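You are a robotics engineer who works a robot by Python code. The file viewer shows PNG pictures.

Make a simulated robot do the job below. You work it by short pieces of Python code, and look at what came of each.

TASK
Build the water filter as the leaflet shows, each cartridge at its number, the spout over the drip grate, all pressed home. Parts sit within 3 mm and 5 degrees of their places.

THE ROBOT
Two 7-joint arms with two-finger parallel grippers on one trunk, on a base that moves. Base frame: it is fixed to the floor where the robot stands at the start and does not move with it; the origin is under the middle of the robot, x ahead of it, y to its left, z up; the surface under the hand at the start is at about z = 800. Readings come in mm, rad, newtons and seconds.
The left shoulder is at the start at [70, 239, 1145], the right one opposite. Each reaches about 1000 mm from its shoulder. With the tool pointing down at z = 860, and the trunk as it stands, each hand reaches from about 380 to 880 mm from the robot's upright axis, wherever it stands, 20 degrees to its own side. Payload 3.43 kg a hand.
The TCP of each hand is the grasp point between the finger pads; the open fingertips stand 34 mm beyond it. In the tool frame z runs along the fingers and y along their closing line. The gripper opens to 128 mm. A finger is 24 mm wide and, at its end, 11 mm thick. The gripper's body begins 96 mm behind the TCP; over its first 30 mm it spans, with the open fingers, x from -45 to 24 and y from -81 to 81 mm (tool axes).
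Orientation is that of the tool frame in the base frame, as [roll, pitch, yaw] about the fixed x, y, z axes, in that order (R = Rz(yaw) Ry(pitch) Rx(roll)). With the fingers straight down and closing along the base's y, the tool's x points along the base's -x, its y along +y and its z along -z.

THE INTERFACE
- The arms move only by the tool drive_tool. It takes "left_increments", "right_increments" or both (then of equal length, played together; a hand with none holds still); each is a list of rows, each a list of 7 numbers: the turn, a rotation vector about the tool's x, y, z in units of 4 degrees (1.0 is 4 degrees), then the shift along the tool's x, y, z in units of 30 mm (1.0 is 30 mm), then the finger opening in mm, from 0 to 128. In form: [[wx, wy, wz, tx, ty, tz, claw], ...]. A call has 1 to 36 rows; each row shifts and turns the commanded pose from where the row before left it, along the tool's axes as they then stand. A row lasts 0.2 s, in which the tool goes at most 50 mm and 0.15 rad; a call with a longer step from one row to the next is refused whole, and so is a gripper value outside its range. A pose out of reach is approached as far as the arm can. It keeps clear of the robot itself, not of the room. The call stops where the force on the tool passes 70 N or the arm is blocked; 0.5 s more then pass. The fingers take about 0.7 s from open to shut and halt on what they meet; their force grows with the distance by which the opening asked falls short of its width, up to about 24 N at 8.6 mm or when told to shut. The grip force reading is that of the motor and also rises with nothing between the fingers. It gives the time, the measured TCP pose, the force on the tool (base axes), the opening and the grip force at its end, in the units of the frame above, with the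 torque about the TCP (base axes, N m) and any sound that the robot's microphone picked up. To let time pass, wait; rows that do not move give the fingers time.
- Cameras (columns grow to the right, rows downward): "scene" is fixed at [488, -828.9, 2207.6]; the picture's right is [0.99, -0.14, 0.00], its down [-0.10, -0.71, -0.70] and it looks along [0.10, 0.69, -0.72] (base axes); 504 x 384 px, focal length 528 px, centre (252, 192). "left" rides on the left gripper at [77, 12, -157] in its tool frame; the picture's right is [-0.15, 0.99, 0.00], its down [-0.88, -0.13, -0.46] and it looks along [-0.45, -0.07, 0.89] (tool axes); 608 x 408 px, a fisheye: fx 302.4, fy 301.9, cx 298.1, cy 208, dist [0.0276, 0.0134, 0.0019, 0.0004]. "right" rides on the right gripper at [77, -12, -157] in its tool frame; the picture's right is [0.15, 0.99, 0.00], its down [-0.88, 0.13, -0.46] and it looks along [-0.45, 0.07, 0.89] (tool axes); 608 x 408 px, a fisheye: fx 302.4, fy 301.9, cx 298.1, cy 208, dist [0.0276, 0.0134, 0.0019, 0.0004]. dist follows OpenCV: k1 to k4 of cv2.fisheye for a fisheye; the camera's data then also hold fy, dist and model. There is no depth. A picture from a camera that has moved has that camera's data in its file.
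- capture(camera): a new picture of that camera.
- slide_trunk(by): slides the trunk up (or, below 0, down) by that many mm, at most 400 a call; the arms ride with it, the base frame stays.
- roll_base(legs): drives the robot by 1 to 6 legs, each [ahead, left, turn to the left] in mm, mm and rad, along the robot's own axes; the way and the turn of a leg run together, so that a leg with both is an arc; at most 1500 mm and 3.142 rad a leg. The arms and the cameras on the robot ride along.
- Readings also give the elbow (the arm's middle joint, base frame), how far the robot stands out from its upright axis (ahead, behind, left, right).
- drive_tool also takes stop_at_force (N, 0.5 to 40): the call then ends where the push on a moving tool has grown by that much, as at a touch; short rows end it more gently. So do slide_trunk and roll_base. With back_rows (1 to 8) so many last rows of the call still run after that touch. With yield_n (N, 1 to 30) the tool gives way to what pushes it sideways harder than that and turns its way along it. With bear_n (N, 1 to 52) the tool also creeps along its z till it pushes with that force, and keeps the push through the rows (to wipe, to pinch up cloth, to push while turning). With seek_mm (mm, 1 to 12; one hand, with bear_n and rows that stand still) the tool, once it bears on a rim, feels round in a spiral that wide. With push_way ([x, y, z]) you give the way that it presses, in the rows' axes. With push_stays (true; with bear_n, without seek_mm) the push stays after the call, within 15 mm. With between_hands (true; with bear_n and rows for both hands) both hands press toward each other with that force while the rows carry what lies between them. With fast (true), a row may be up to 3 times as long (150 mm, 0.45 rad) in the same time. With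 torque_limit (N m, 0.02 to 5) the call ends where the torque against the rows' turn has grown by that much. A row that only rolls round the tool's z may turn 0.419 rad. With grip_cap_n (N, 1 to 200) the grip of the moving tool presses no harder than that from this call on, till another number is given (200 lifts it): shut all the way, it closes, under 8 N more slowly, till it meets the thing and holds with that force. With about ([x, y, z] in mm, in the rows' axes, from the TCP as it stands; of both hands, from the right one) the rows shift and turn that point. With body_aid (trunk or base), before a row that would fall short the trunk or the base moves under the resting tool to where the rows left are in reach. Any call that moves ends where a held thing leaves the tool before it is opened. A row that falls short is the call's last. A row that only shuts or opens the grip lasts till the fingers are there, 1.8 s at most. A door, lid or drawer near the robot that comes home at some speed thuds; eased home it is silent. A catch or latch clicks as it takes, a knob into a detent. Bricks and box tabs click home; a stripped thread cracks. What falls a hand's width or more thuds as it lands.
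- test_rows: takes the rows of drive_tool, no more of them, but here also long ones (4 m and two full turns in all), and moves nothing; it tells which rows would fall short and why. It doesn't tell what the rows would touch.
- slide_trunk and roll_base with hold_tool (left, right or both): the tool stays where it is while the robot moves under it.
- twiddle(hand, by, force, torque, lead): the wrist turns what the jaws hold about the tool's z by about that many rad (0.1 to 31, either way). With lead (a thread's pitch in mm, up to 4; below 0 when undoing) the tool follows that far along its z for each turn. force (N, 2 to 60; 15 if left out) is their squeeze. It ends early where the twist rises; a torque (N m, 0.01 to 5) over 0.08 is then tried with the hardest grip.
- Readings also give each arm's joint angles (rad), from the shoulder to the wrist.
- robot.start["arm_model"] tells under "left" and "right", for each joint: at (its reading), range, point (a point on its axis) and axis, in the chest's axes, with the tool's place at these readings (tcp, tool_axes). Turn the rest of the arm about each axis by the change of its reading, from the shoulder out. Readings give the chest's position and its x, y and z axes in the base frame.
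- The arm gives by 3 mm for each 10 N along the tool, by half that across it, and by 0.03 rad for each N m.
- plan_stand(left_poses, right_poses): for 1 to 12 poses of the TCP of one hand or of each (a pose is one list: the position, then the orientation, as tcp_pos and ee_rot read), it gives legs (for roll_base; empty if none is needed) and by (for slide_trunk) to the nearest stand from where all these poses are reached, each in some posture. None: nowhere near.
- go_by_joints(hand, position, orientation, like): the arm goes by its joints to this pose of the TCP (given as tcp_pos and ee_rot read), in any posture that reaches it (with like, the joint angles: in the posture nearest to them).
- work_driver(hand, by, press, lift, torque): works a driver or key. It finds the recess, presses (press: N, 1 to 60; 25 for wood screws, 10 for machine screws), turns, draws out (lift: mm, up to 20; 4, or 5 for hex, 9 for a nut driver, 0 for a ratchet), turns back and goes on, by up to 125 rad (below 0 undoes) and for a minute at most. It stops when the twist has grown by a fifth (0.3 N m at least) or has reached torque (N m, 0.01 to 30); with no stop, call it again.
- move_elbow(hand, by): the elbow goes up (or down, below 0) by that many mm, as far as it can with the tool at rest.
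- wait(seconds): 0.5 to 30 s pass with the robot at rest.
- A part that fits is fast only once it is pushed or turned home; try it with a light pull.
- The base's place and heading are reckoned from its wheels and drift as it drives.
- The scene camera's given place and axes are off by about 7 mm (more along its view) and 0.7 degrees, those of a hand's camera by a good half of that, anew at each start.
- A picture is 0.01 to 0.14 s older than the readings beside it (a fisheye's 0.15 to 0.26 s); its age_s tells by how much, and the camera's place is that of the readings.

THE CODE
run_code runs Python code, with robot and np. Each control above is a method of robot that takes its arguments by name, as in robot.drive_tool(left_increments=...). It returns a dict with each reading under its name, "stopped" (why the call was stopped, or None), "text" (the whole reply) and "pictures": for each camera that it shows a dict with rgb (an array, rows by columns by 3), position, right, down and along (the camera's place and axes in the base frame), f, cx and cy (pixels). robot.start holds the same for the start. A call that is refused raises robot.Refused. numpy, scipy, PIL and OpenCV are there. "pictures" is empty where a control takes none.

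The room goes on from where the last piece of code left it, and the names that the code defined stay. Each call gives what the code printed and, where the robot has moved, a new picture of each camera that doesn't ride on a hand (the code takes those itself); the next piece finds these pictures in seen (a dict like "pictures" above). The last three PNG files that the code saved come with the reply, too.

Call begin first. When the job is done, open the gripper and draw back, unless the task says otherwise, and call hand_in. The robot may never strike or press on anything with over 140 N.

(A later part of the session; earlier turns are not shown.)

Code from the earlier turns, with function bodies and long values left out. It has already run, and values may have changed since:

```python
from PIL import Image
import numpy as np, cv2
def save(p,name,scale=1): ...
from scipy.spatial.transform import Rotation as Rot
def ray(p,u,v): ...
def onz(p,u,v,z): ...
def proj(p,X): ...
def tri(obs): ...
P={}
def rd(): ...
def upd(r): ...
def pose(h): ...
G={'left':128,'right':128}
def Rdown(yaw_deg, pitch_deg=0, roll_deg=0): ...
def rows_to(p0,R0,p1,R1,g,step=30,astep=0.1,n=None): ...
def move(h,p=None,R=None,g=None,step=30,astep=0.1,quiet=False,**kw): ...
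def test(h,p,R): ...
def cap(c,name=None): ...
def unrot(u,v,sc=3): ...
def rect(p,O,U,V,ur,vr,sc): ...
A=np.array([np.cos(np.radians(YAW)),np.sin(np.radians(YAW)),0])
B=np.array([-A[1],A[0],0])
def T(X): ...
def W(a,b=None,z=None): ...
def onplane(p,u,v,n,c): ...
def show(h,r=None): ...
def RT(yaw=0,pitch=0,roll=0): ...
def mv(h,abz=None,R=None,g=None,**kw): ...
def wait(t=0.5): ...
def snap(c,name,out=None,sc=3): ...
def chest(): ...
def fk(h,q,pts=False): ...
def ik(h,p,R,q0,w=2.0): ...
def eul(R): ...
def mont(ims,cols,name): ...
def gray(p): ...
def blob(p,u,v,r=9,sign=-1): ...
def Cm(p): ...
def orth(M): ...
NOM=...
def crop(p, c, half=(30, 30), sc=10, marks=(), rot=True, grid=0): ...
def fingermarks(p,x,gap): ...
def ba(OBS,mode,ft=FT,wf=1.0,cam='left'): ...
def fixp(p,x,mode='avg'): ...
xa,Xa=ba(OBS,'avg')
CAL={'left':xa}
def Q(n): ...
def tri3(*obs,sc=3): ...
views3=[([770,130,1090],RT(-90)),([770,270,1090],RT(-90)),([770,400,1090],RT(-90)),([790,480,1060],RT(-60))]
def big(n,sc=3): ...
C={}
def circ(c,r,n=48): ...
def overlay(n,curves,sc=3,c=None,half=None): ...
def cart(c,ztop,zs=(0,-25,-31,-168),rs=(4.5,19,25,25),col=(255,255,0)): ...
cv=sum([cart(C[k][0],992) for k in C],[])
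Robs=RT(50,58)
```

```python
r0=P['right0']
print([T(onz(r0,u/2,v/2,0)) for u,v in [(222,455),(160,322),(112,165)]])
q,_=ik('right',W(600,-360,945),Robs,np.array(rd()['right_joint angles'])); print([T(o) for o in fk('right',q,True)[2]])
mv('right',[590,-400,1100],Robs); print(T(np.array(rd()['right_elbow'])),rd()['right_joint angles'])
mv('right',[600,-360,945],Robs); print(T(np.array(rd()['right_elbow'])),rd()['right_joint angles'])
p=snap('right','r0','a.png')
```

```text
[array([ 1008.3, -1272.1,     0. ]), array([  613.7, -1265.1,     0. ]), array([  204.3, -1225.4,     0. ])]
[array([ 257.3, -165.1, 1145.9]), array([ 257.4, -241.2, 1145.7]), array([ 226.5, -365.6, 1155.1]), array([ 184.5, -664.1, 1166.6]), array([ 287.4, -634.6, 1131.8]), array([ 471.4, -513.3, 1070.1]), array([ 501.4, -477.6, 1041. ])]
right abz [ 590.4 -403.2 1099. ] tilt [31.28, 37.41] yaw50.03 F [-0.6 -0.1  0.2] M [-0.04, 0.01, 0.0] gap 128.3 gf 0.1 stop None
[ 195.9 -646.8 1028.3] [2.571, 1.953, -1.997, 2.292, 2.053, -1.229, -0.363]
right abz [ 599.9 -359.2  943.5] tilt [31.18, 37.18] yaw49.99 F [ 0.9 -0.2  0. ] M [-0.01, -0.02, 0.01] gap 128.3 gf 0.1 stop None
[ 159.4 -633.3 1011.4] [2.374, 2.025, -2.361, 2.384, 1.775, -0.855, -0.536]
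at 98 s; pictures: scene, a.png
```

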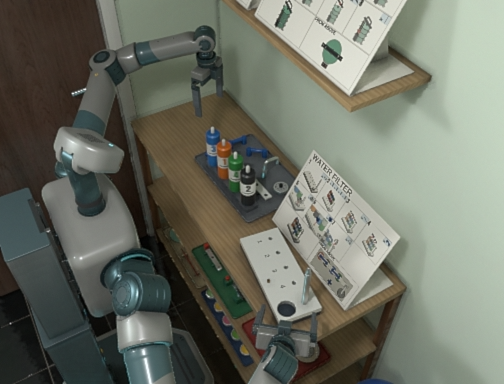

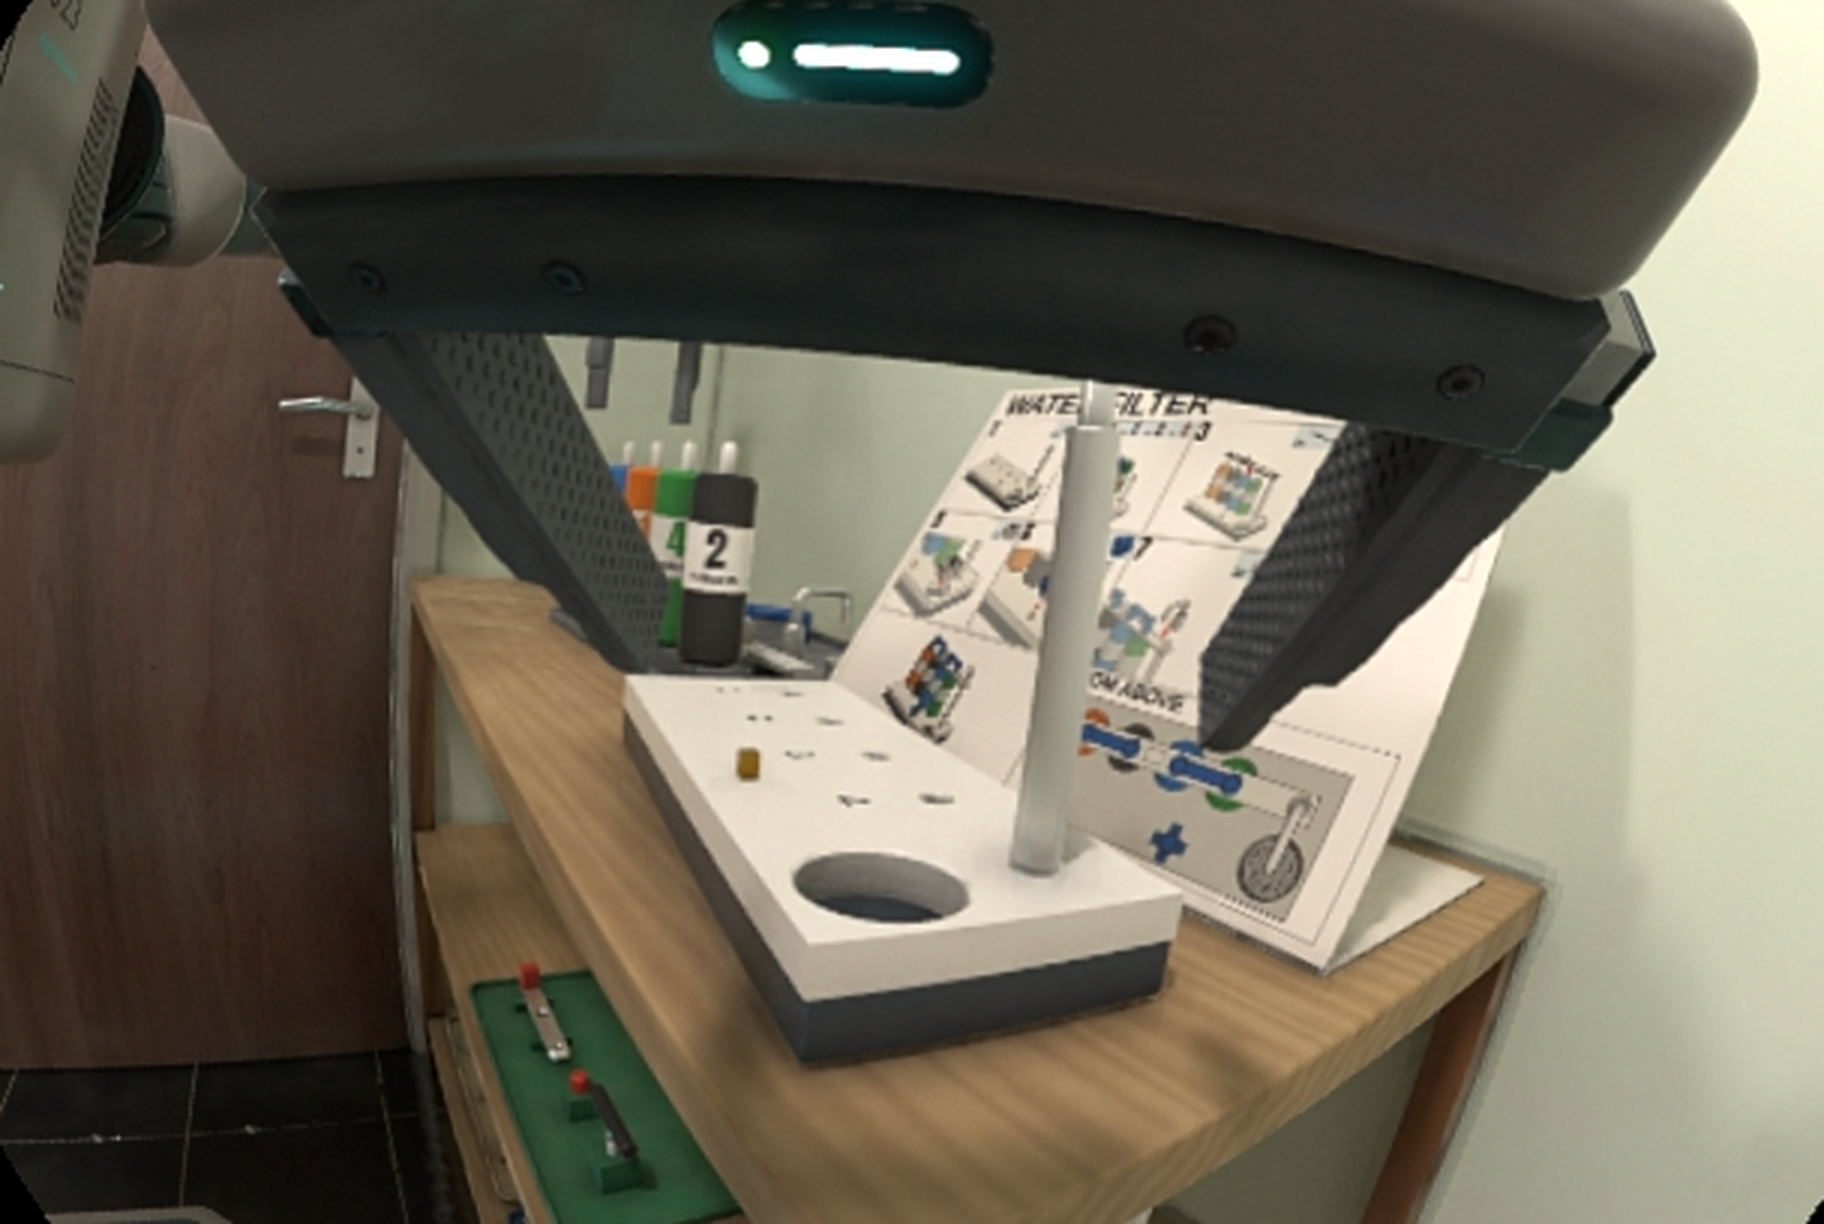

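```python
np.set_printoptions(precision=2)
print(rd()['left_joint angles'])
for yaw in (81.5,-98.5):
  q=np.array(rd()['left_joint angles'])
  for abz in [(761,400,1050),(761,400,930),(771,161,930),(744,-38,1080),(744,-38,950),(717,-220,950),(717,-220,1080)]:
    q,er=ik('left',W(abz),RT(yaw),q); print(yaw,abz,q,round(er,2))
np.set_printoptions(precision=1)
```

```text
[1.892, 1.065, -1.628, 1.525, 1.721, -1.798, -0.572]
81.5 (761, 400, 1050) [ 2.01  1.03 -1.81  1.74  1.82 -1.67  2.11] 0.01
81.5 (761, 400, 930) [ 1.7   1.07 -1.71  1.8   1.63 -1.54  2.15] 0.01
81.5 (771, 161, 930) [ 1.76  0.61 -1.79  1.84  1.7  -1.42  2.62] 0.01
81.5 (744, -38, 1080) [ 2.09  0.17 -1.83  1.59  2.09 -1.41  2.73] 0.01
81.5 (744, -38, 950) [ 1.86  0.18 -1.85  1.68  1.84 -1.32  2.85] 0.02
81.5 (717, -220, 950) [ 1.79 -0.23 -1.74  1.3   1.84 -1.42  2.91] 0.02
81.5 (717, -220, 1080) [ 2.03 -0.24 -1.72  1.19  2.08 -1.51  2.8 ] 0.02
-98.5 (761, 400, 1050) [ 2.    1.03 -1.8   1.74  1.81 -1.67 -1.03] 0.01
-98.5 (761, 400, 930) [ 1.7   1.07 -1.7   1.8   1.63 -1.54 -0.99] 0.01
-98.5 (771, 161, 930) [ 1.73  0.62 -1.75  1.84  1.68 -1.45 -0.52] 0.0
-98.5 (744, -38, 1080) [ 1.99  0.19 -1.68  1.59  1.98 -1.53 -0.35] 0.01
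-98.5 (744, -38, 950) [ 1.77  0.2  -1.73  1.68  1.75 -1.43 -0.26] 0.01
-98.5 (717, -220, 950) [ 1.72 -0.22 -1.66  1.3   1.75 -1.49 -0.22] 0.02
-98.5 (717, -220, 1080) [ 1.95 -0.23 -1.62  1.19  1.97 -1.58 -0.3 ] 0.02
at 98 s; pictures: none, as the robot has not moved
```

```python
def goto(h,abz,R,g=None,tol=1.2,**kw):
    r=mv(h,abz,R,g,quiet=True,**kw)
    for _ in range(2):
        if r['stopped']: break
        p,Rm=pose(h)
        if np.linalg.norm(T(p)-abz)<tol and np.linalg.norm(Rot.from_matrix(Rm@R.T).as_rotvec())<0.006: break
        r=mv(h,abz,R,g,quiet=True,**kw)
    show(h,r); return r
def rel(h,d,g=None,step=10,Rn=None,extra=0,quiet=False,**kw):
    p0,R0=pose(h)
    if g is not None: G[h]=g
    rows=rows_to(p0,R0,p0+W(d),R0 if Rn is None else Rn@R0,G[h],step)
    rows+=[[0,0,0,0,0,0,G[h]]]*extra
    r=upd(robot.drive_tool(**{h+'_increments':rows},**kw))
    if not quiet: show(h,r); extra_txt(r)
    return r
KNOWN=('clock','left_','right_','trunk','robot x','stands','chest')
def extra_txt(r):
    for ln in r['text'].split('\n'):
        if not ln.startswith(KNOWN) or 'mean' in ln: print('  >',ln)
def grip(h,g,n=3,**kw):
    G[h]=g; r=upd(robot.drive_tool(**{h+'_increments':[[0,0,0,0,0,0,g]]*n},**kw)); show(h,r); extra_txt(r); return r
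mv('left',[764,330,1070],RT(-90),g=84)
goto('left',[764.3,321.4,1042],RT(-90))
snap('left','g1')
def cart(c,ztop,zs=(0,-25,-31,-173),rs=(4,20,25.5,25.5),col=(255,255,0)):
    return [(circ([c[0],c[1],ztop+z],r),col) for z,r in zip(zs,rs)]
print(T(Q('g1')['tcpb']))
Image.fromarray(overlay('g1',cart(C['orange'][0],997),7,[764,321,960],(100,80))).save('a.png')
```

```text
left abz [ 763.7  328.7 1066.1] tilt [-0.15, 0.06] yaw-90.07 F [ 0.1 -0.3  1.2] M [0.0, 0.03, 0.0] gap 83.7 gf 0.1 stop None
left abz [ 764.1  322.2 1041.8] tilt [0.21, 0.34] yaw-89.96 F [ 0.7 -0.7  0.1] M [0.03, -0.1, 0.0] gap 83.7 gf 0.1 stop None
[ 763.   322.6 1042.3]
at 103 s; pictures: scene, a.png
```

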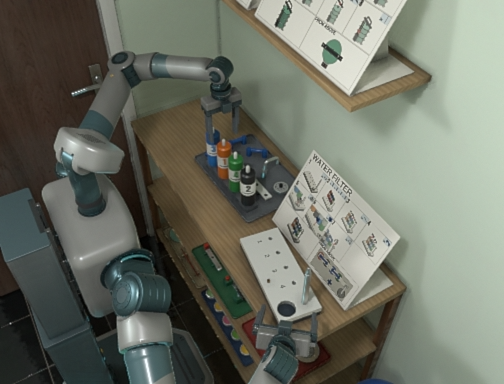

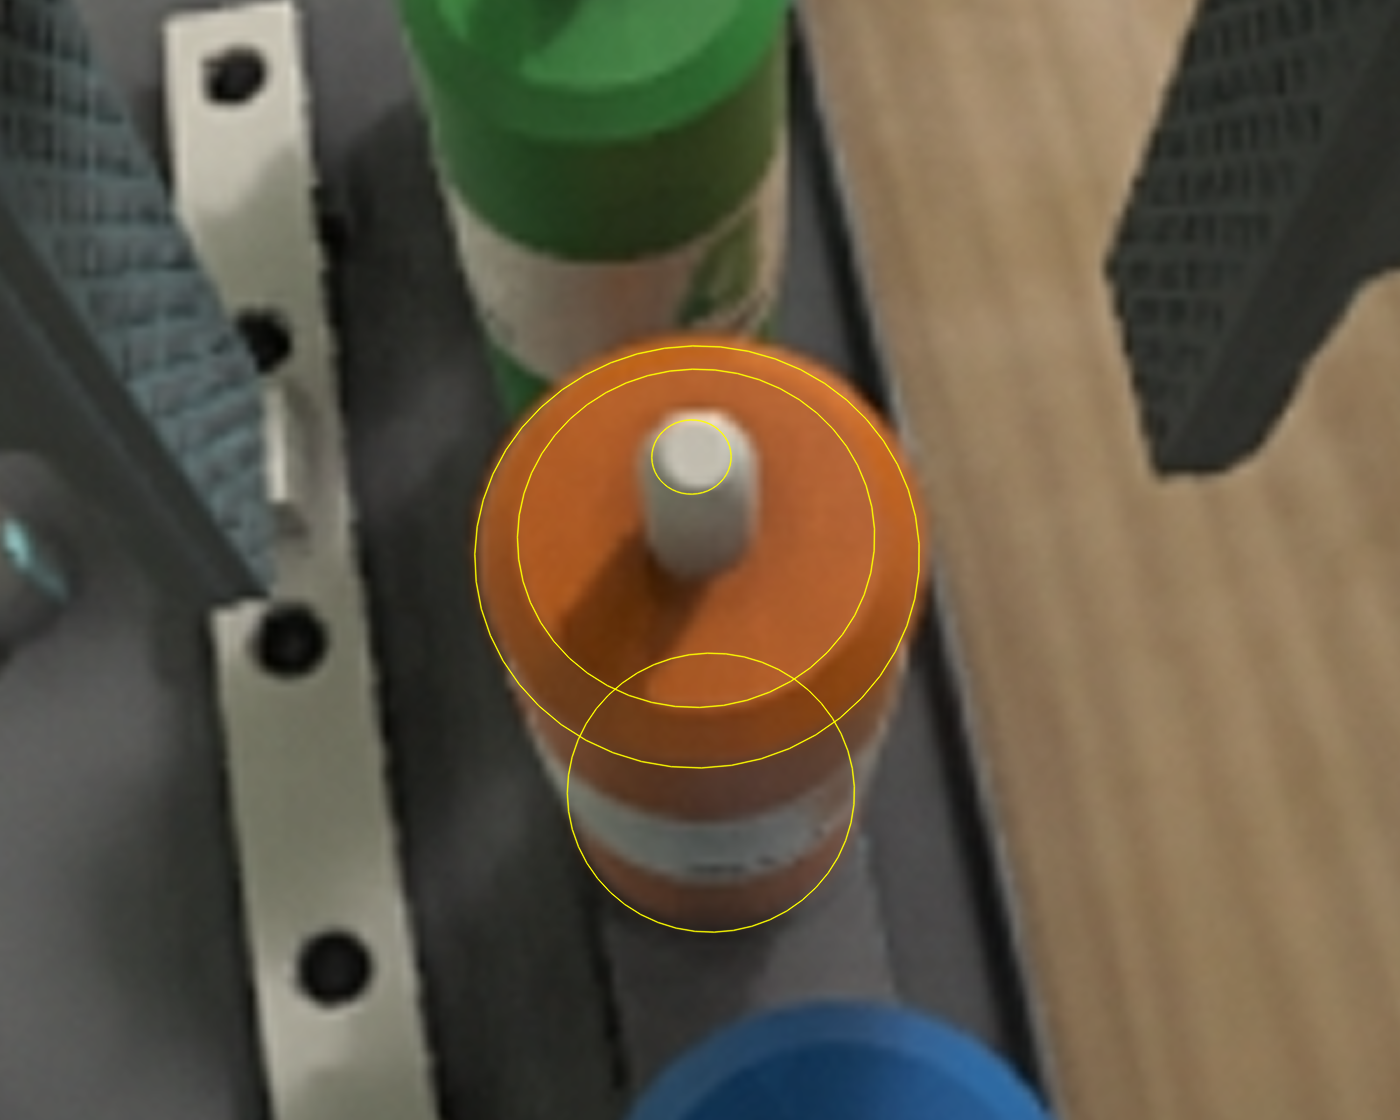

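```python
rel('left',[0.3,-1.5,-110],step=12,stop_at_force=6)
snap('left','g2')
grip('left',58,n=2)
grip('left',0,n=3)
snap('left','g3'); print(T(Q('g2')['tcpb']),T(Q('g3')['tcpb'])); show('left')
Image.fromarray(overlay('g2',cart(C['orange'][0],997),5,[764,321,930],(130,110))).save('a.png')
Image.fromarray(overlay('g3',cart(C['orange'][0],997),5,[764,321,930],(130,110))).save('b.png')
```

```text
left abz [763.7 320.5 931.7] tilt [0.21, 0.23] yaw-89.96 F [-0.1  0.1  0.8] M [-0.02, 0.01, -0.02] gap 83.7 gf 0.1 stop None
  > left joints allow a turn about the tool's z of: [2.269, -3.665]
left abz [763.8 320.6 931.8] tilt [0.15, 0.34] yaw-89.96 F [-1.1  0.3 -0.1] M [-0.0, 0.04, 0.02] gap 57.8 gf 0.1 stop None
  > left_mean force: [-0.14, -0.05, -0.39]
  > right_mean force: [0.01, 0.5, -0.16]
  > left joints allow a turn about the tool's z of: [2.269, -3.665]
left abz [763.4 320.3 931.8] tilt [0.32, 0.34] yaw-89.96 F [ 1.7 -0.6  2.3] M [-0.03, -0.1, -0.03] gap 51.5 gf 24.0 stop None
  > left_mean force: [0.88, 0.57, 1.31]
  > right_mean force: [0.11, 0.02, 0.23]
  > left joints allow a turn about the tool's z of: [2.269, -3.665]
[763.3 321.4 931.5] [762.8 321.2 931.8]
left abz [763.3 320.4 931.8] tilt [0.21, 0.34] yaw-89.96 F [ 1.  -0.7  2. ] M [-0.07, -0.06, 0.02] gap 51.5 gf 24.2 stop None
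at 111 s; pictures: scene, a.png, b.png
```

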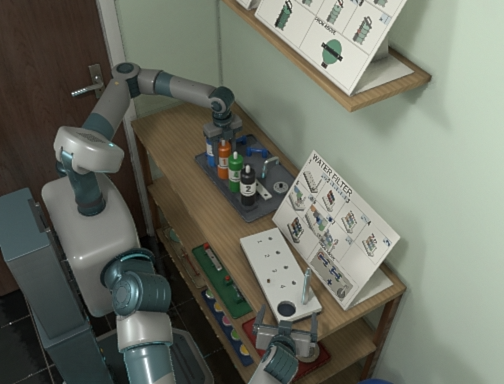

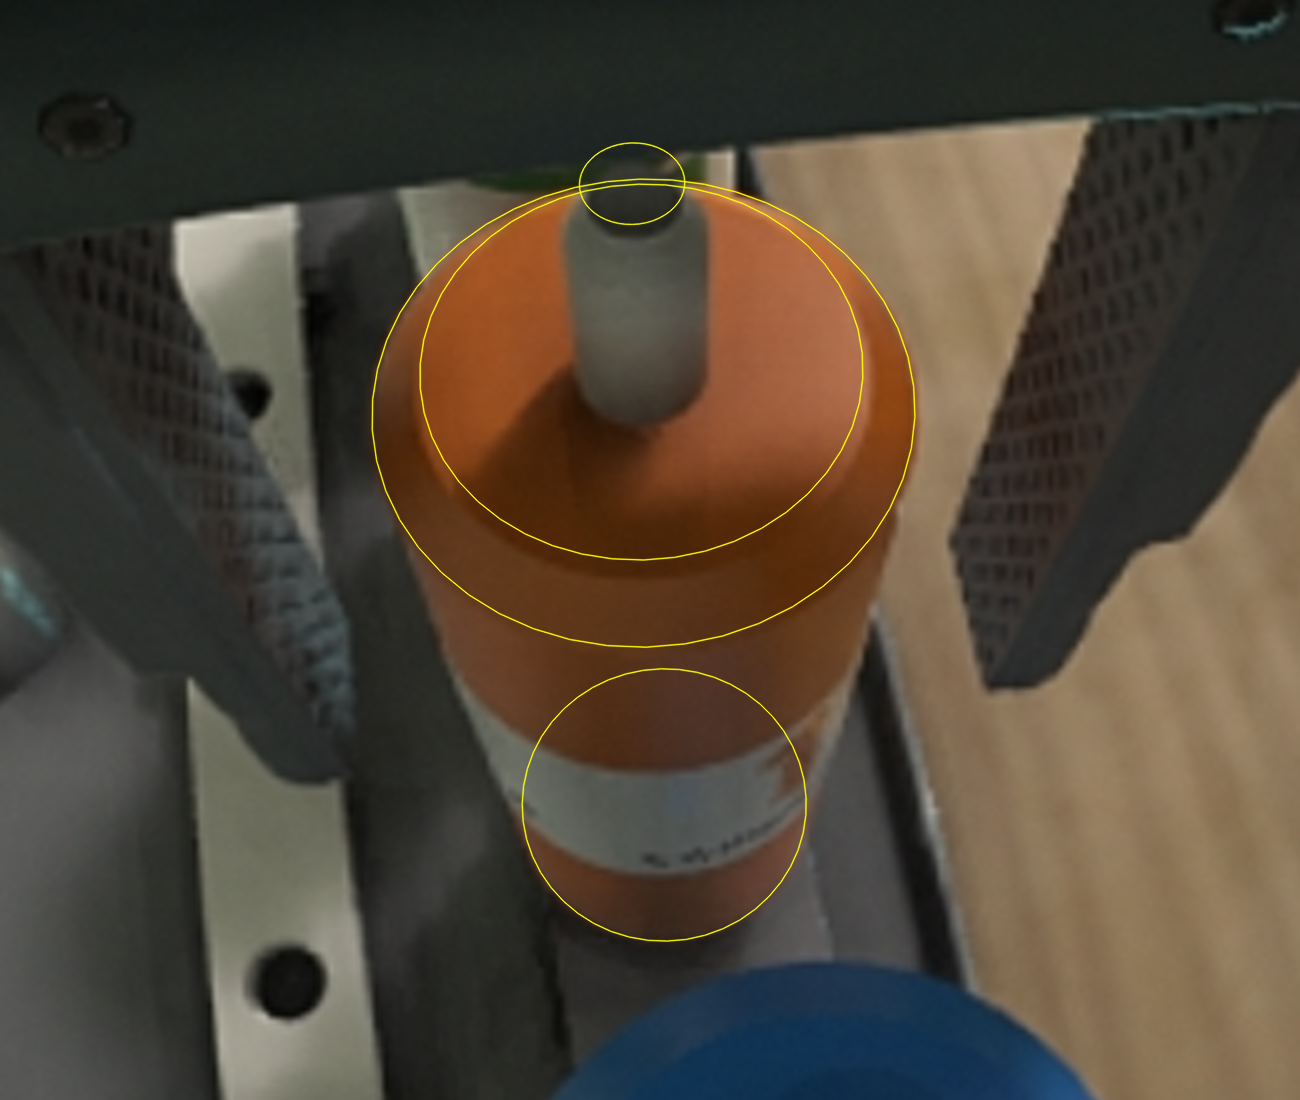

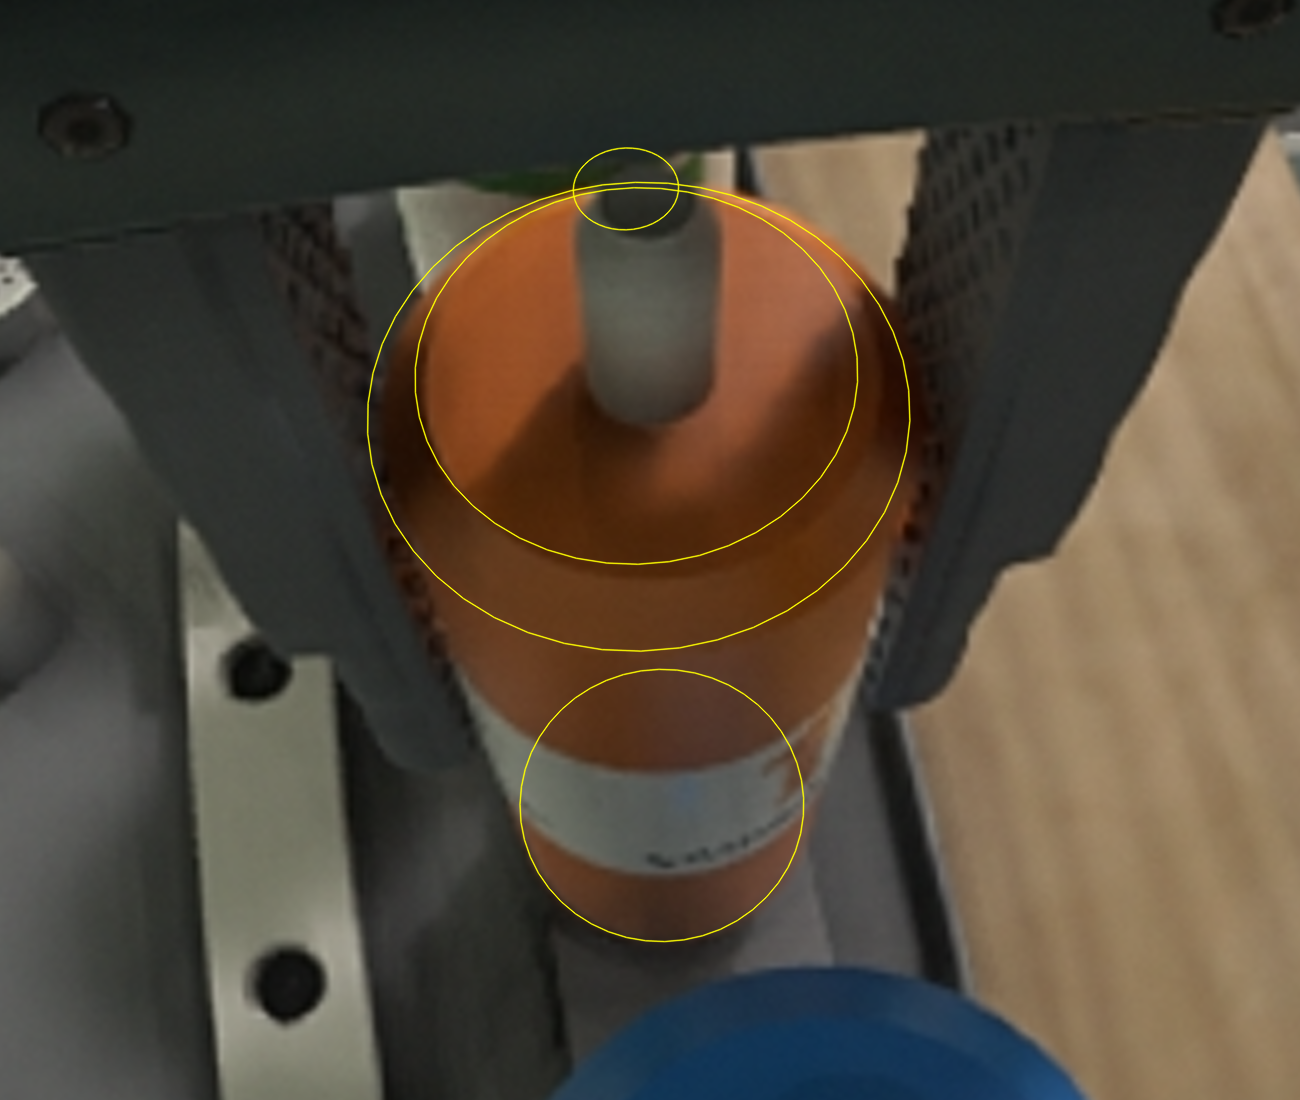

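```python
rel('left',[0,0,30],step=5,stop_at_force=12)
rel('left',[0,0,50],step=15)
BY=np.degrees(np.arctan2(Xa[0]@B-Xa[3]@B,Xa[0]@A-Xa[3]@A))-90; print('base yaw',BY)
H=[T(Xa[i]) for i in range(4)]
RB=RT(-90+BY)
mv('left',[670,321,1012],RT(-90),step=20)
mv('left',[670,20,1012],RB,step=25)
goto('left',[H[0][0],H[0][1],1000],RB,step=20)
snap('left','h1','a.png'); snap('right','r1','b.png')
```

```text
left abz [763.5 322.  961.2] tilt [0.21, 0.29] yaw-89.96 F [-0.8 -0.2 -3. ] M [-0.02, -0.0, 0.02] gap 51.5 gf 24.1 stop None
  > left joints allow a turn about the tool's z of: [2.269, -3.665]
left abz [ 761.9  322.3 1011. ] tilt [0.26, 0.29] yaw-89.96 F [ 0.   0.1 -2.1] M [0.0, -0.02, 0.0] gap 51.5 gf 24.0 stop None
  > left joints allow a turn about the tool's z of: [2.269, -3.665]
base yaw -8.496267715095854
left abz [ 670.4  321.3 1012.2] tilt [-0.15, -0.0] yaw-89.96 F [-0.2  0.5 -2. ] M [0.0, 0.0, 0.01] gap 51.5 gf 24.1 stop None
left abz [ 670.2   19.1 1011.5] tilt [0.04, -0.35] yaw-98.50 F [ 0.3 -0.8 -2.4] M [0.06, 0.01, -0.02] gap 51.5 gf 24.1 stop None
left abz [ 743.5  -37.3 1000.7] tilt [0.02, -0.12] yaw-98.50 F [ 0.  -0.5 -1.4] M [0.0, -0.02, 0.0] gap 51.5 gf 23.8 stop None
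at 122 s; pictures: scene, a.png, b.png
```

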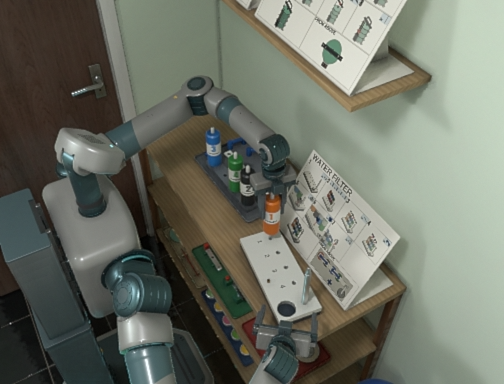

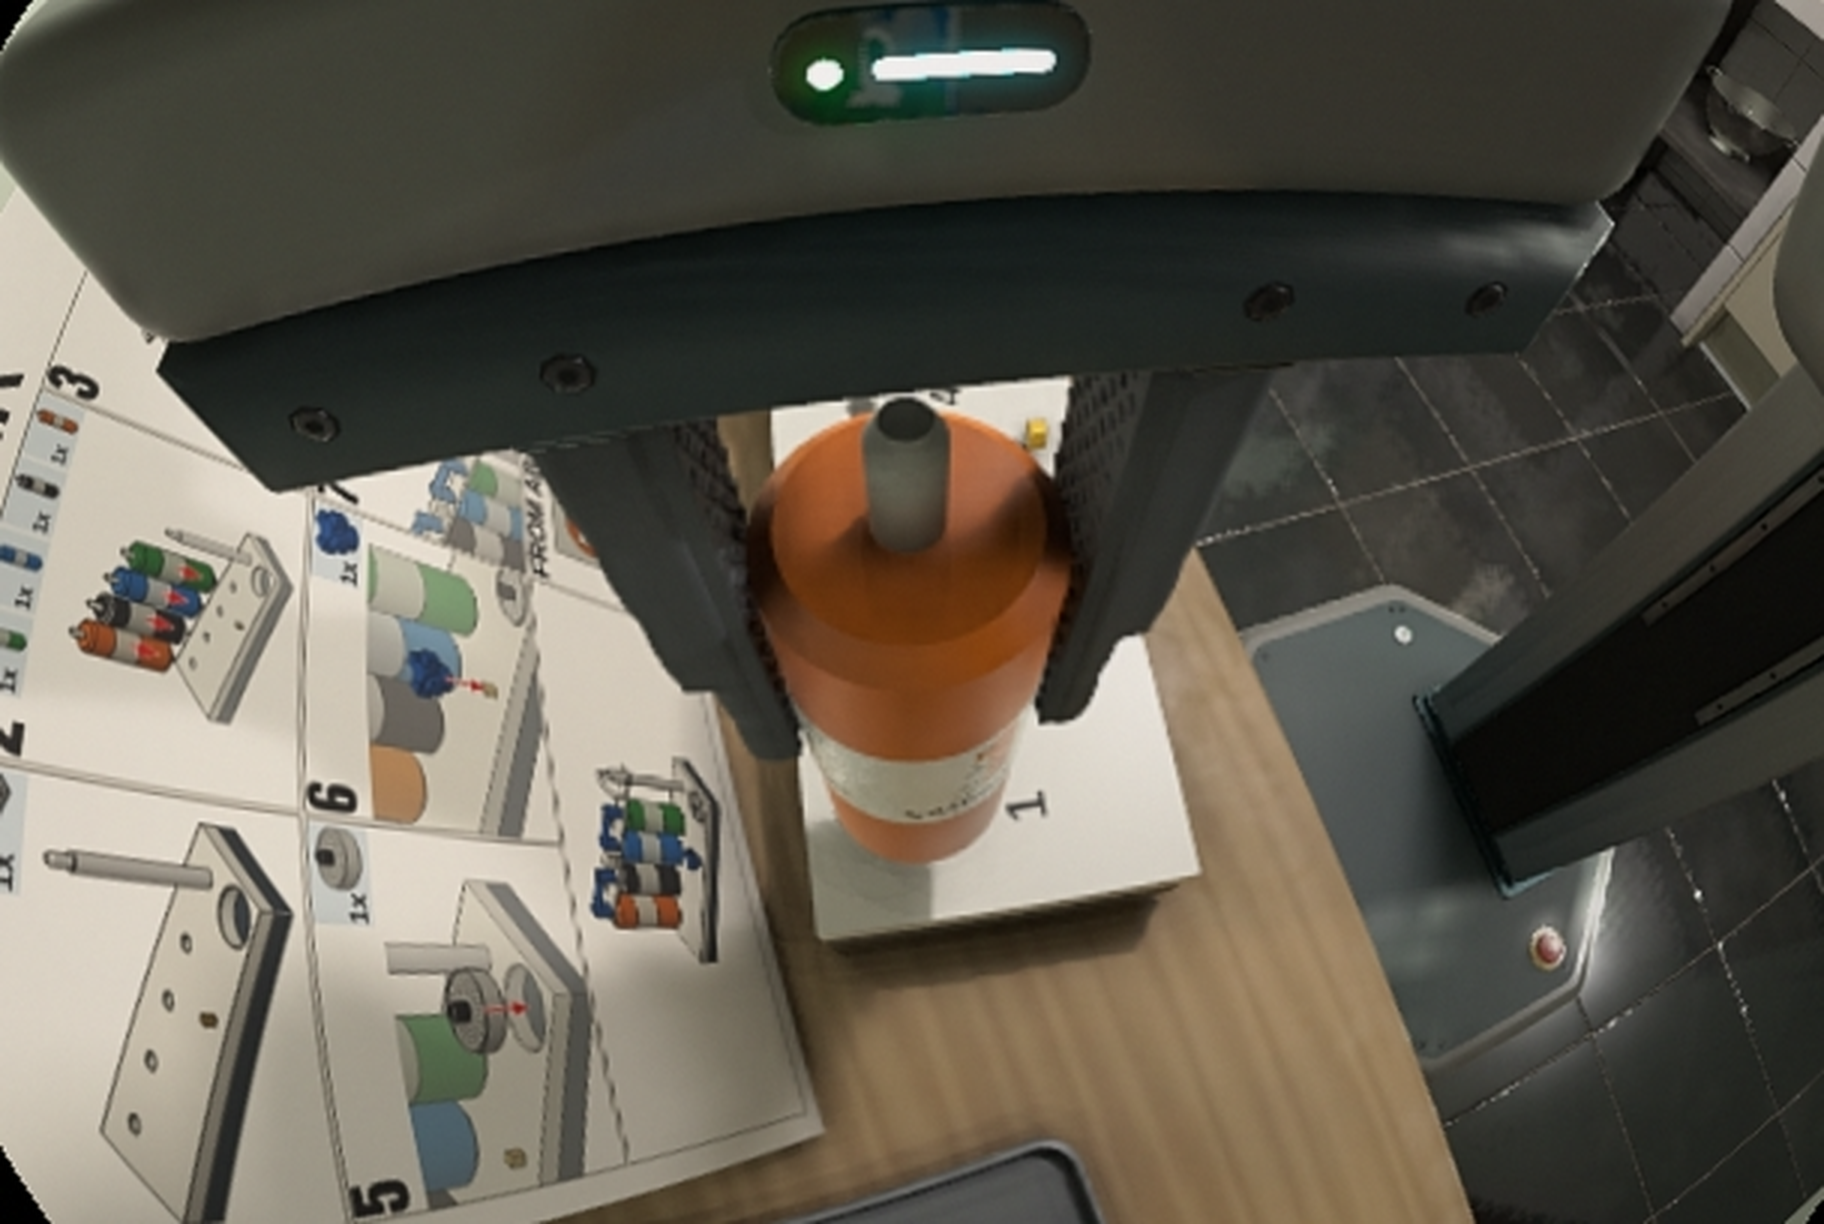

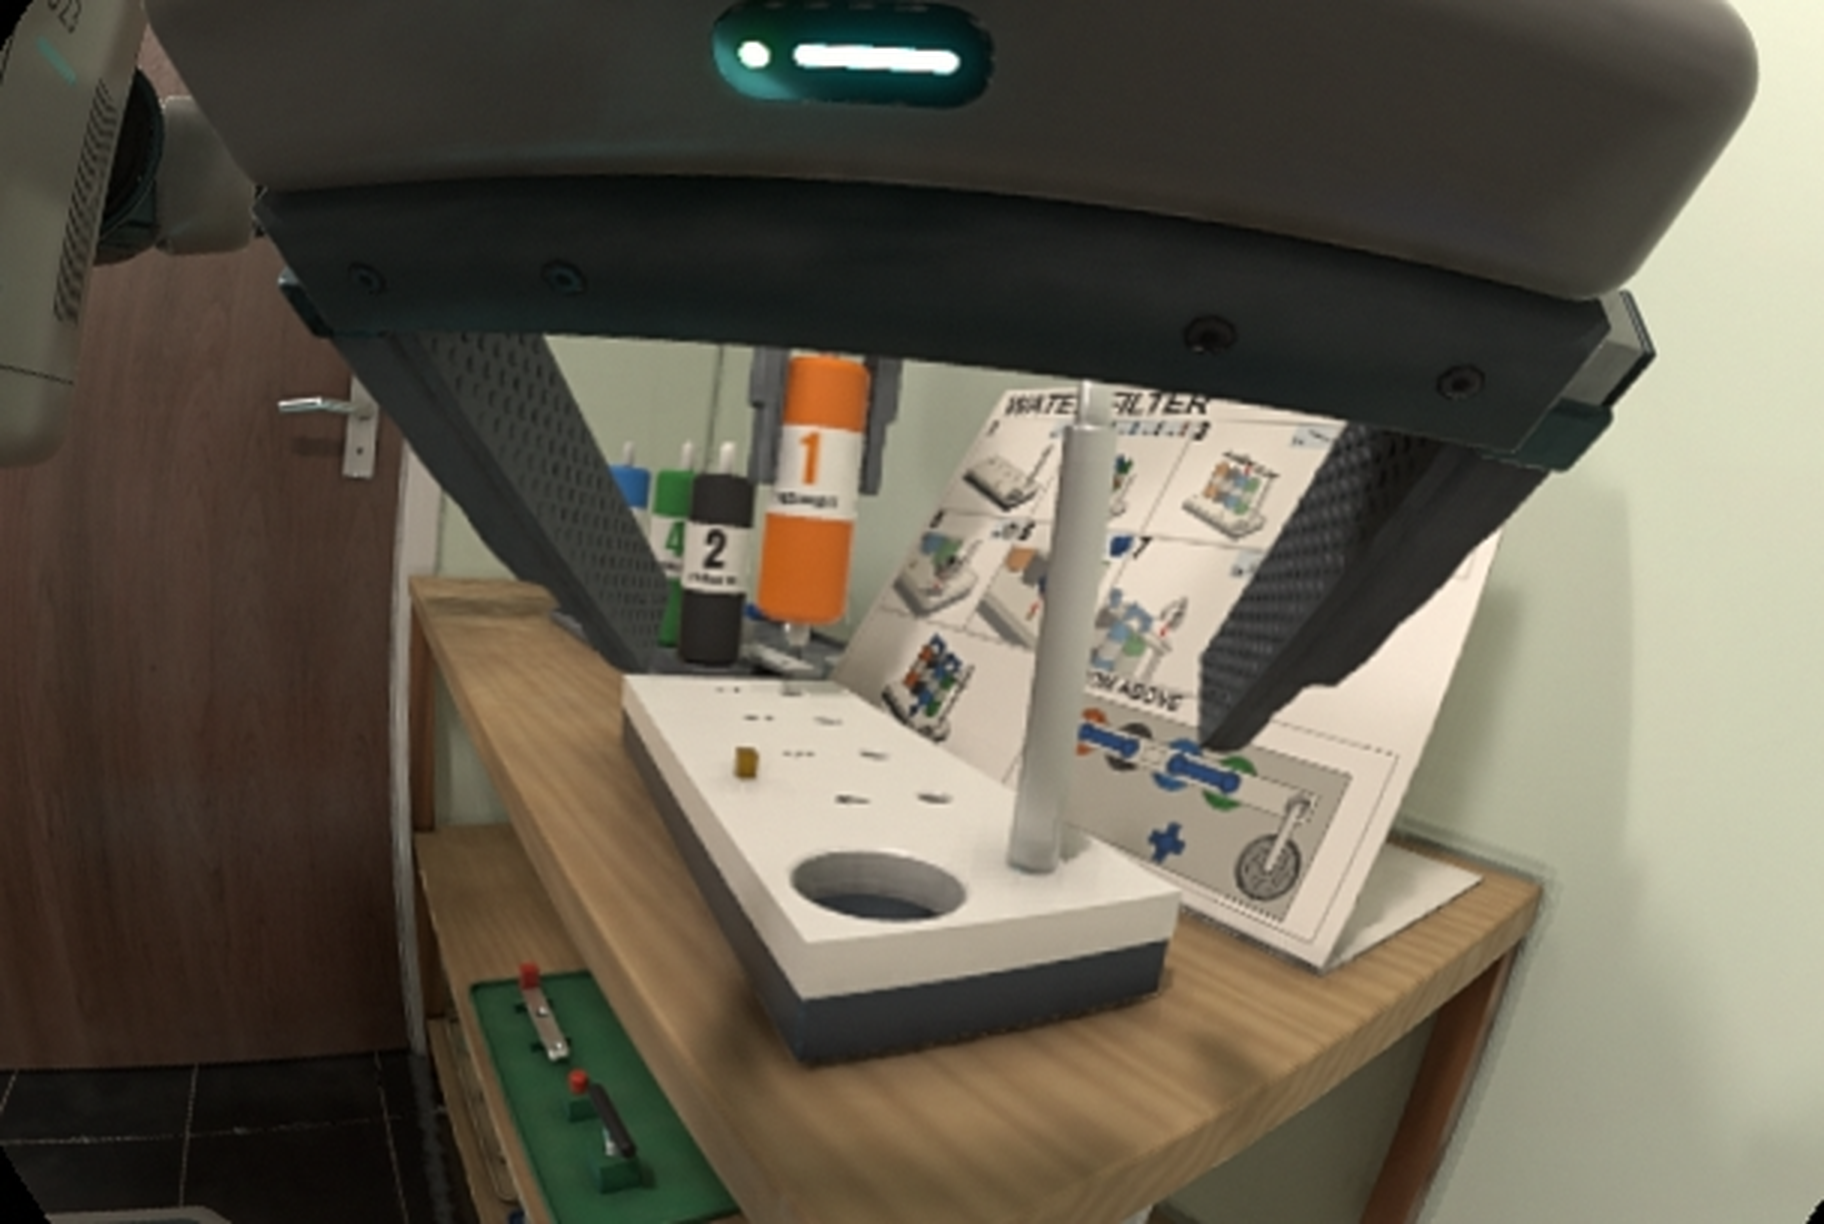

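```python
p=P['r0']; print(p['R'].T@(p['position']-p['tcp']),np.round(p['R'].T@Cm(p),4).tolist())
NOM['right']=(np.array([77,-12,-157.]),np.diag([1,-1,1])@NOM['left'][1]@np.diag([-1,1,1]))
print(np.round(NOM['right'][1],4).tolist())
CAL['right']=np.zeros(6)
rel('left',[0.5,0,-26],step=5,stop_at_force=5)
snap('left','h2'); snap('right','r2')
Image.fromarray(crop(P['r2'],unrot(795,680),(40,30),16)).save('a.png')
print(T(Q('h2')['tcpb']))
cv=[(circ([H[0][0],H[0][1],844+22],26),(255,255,0))]+[(circ(T(Xa[4]),6),(255,0,0))]
Image.fromarray(overlay('h2',cv,8,[H[0][0]-15,H[0][1],860],(80,60))).save('b.png')
```

```text
[  78.3  -13.1 -156.2] [[0.1464, -0.8797, -0.4522], [0.9892, 0.1294, 0.0686], [-0.0019, -0.4574, 0.8893]]
[[0.1467, -0.8803, -0.4512], [0.9892, 0.131, 0.066], [0.001, -0.456, 0.89]]
left abz [744.9 -38.8 975. ] tilt [-0.05, -0.11] yaw-98.50 F [ 0.1  0.6 -2.6] M [-0.0, -0.01, 0.01] gap 51.5 gf 24.0 stop None
  > left joints allow a turn about the tool's z of: [2.618, -3.316]
[744.5 -38.4 974.7]
at 125 s; pictures: scene, a.png, b.png
```

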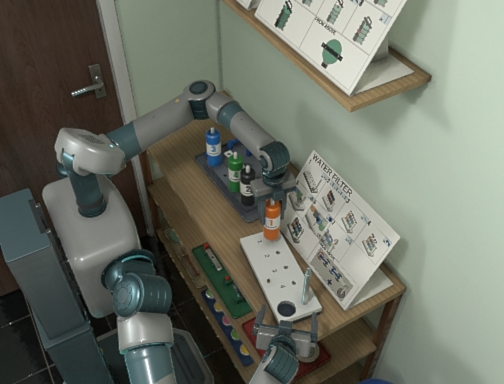

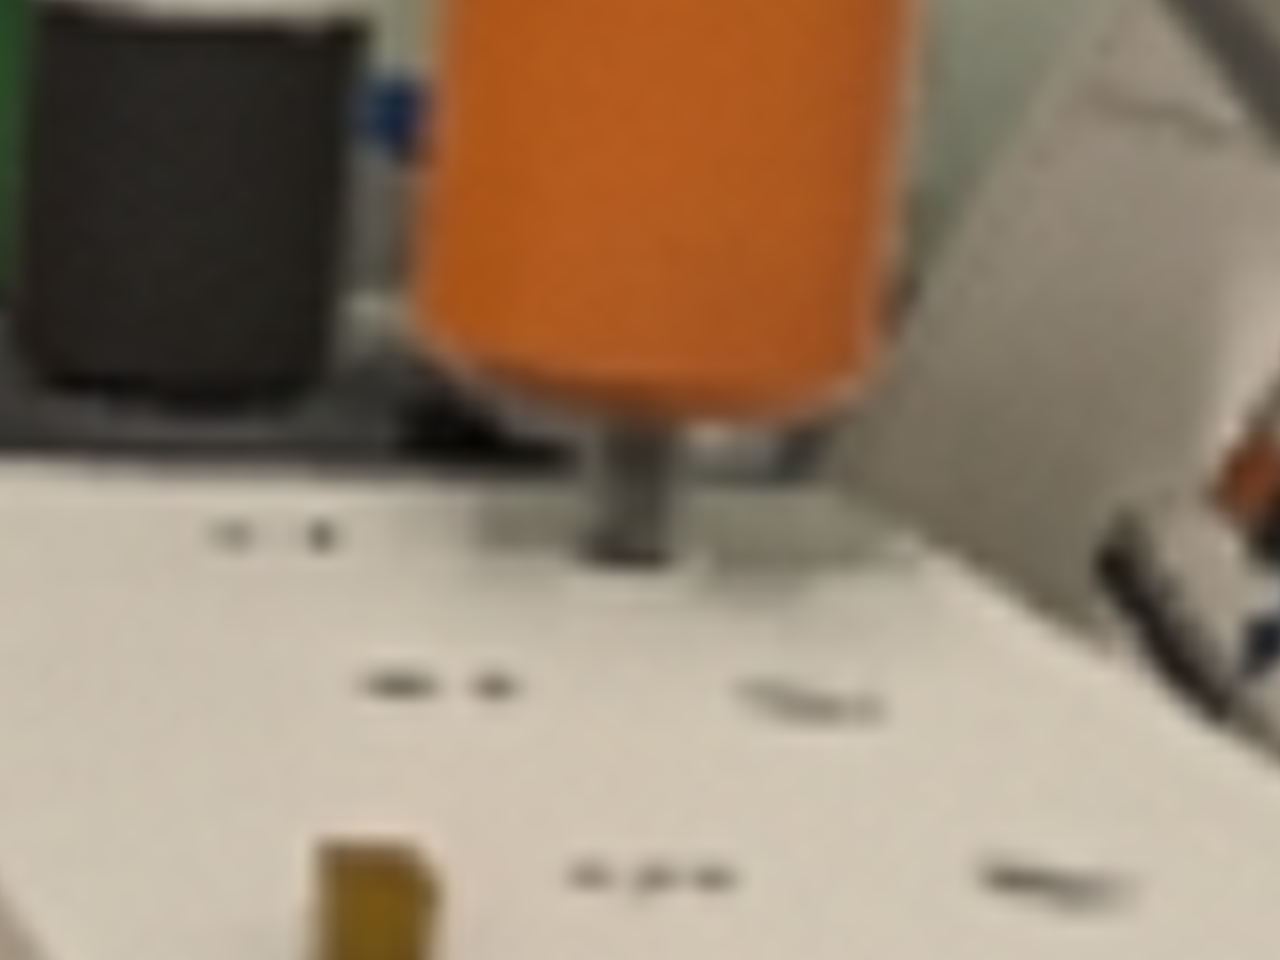

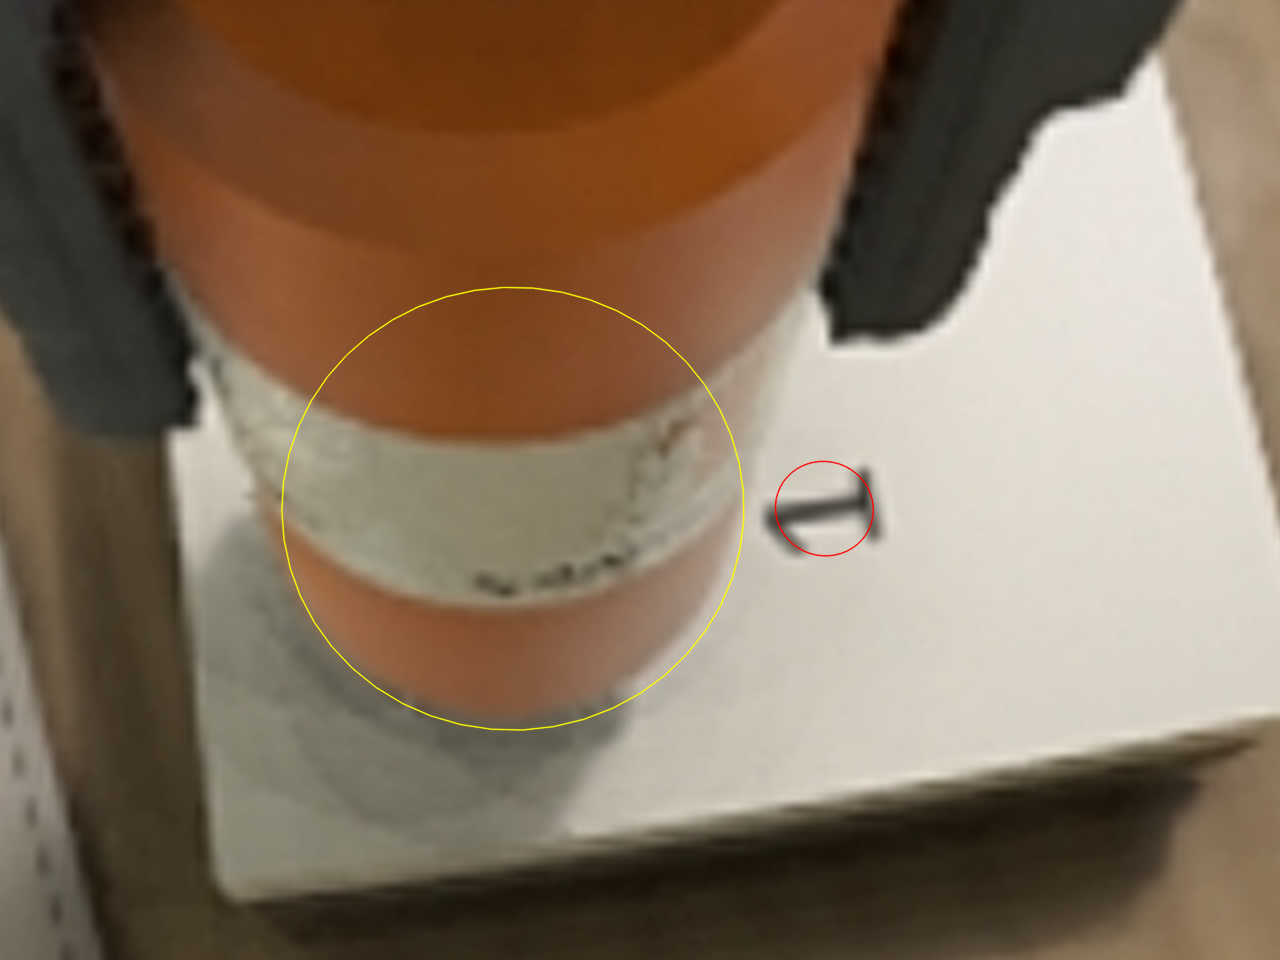

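```python
rel('left',[-0.7,0.8,-2],step=2,stop_at_force=5)
r=rel('left',[0,0,-24],step=1.5,stop_at_force=5)
r=wait(0.5); show('left'); extra_txt(r)
snap('right','r3')
Image.fromarray(crop(P['r3'],unrot(795,660),(40,30),16)).save('a.png')
```

```text
left abz [744.8 -37.9 973.8] tilt [-0.05, -0.11] yaw-98.50 F [ 0.4 -0.3 -2.8] M [0.05, -0.01, 0.01] gap 51.5 gf 23.9 stop None
  > left joints allow a turn about the tool's z of: [2.618, -3.316]
left abz [744.5 -39.6 965. ] tilt [-0.13, 0.54] yaw-98.44 F [-0.3 -0.3 -3.3] M [0.03, -0.01, -0.02] gap 51.5 gf 24.4 stop stopped in row 8 (left hand): the force on the tool changed by as much as was asked; the commanded pose now lies on the row's line, as far along as the tool got
  > left joints allow a turn about the tool's z of: [2.618, -3.316]
  > stopped in row 8 (left hand): the force on the tool changed by as much as was asked; the commanded pose now lies on the row's line, as far along as the tool got
left abz [745.4 -37.5 965.1] tilt [-0.16, -0.03] yaw-98.44 F [-0.9  1.5 -3.4] M [0.09, 0.12, 0.0] gap 51.5 gf 24.0 stop None
  > left_mean force: [-1.13, -0.22, -2.68]
  > right_mean force: [-0.12, -0.1, 0.33]
at 129 s; pictures: scene, a.png
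```

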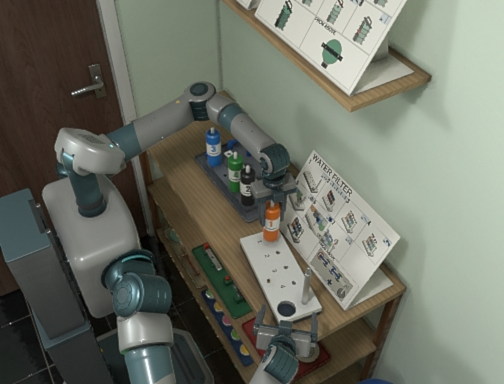

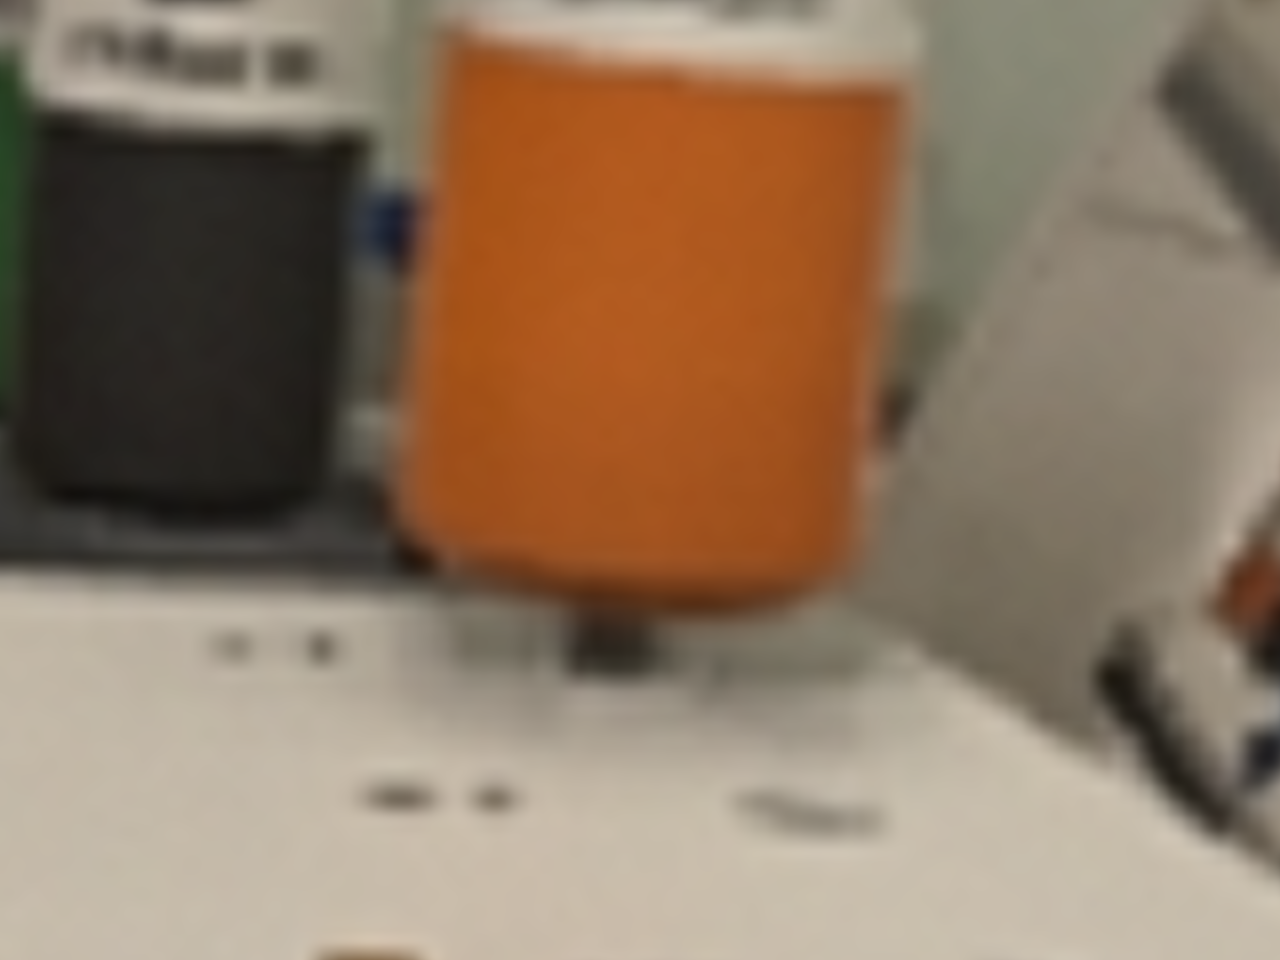

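```python
r=rel('left',[0,0,-16],step=1,stop_at_force=15)
r=wait(0.5); show('left'); extra_txt(r)
snap('right','r3')
Image.fromarray(crop(P['r3'],unrot(795,660),(40,30),16)).save('a.png')
```

```text
left abz [745.5 -37.3 958.8] tilt [-0.28, -0.07] yaw-98.44 F [-0.4 -0.5 -2.6] M [0.04, 0.1, -0.01] gap 51.5 gf 24.2 stop stopped in row 15 (left hand): the force on the tool changed by as much as was asked; the commanded pose now lies on the row's line, as far along as the tool got
  > left joints allow a turn about the tool's z of: [2.618, -3.316]
  > stopped in row 15 (left hand): the force on the tool changed by as much as was asked; the commanded pose now lies on the row's line, as far along as the tool got
left abz [745.4 -37.5 958.8] tilt [-0.16, -0.03] yaw-98.44 F [-1.6  1.4 -3. ] M [0.09, 0.11, 0.03] gap 51.5 gf 24.0 stop None
  > left_mean force: [-1.54, 0.23, -2.53]
  > right_mean force: [0.22, 0.21, -0.17]
at 134 s; pictures: scene, a.png
```

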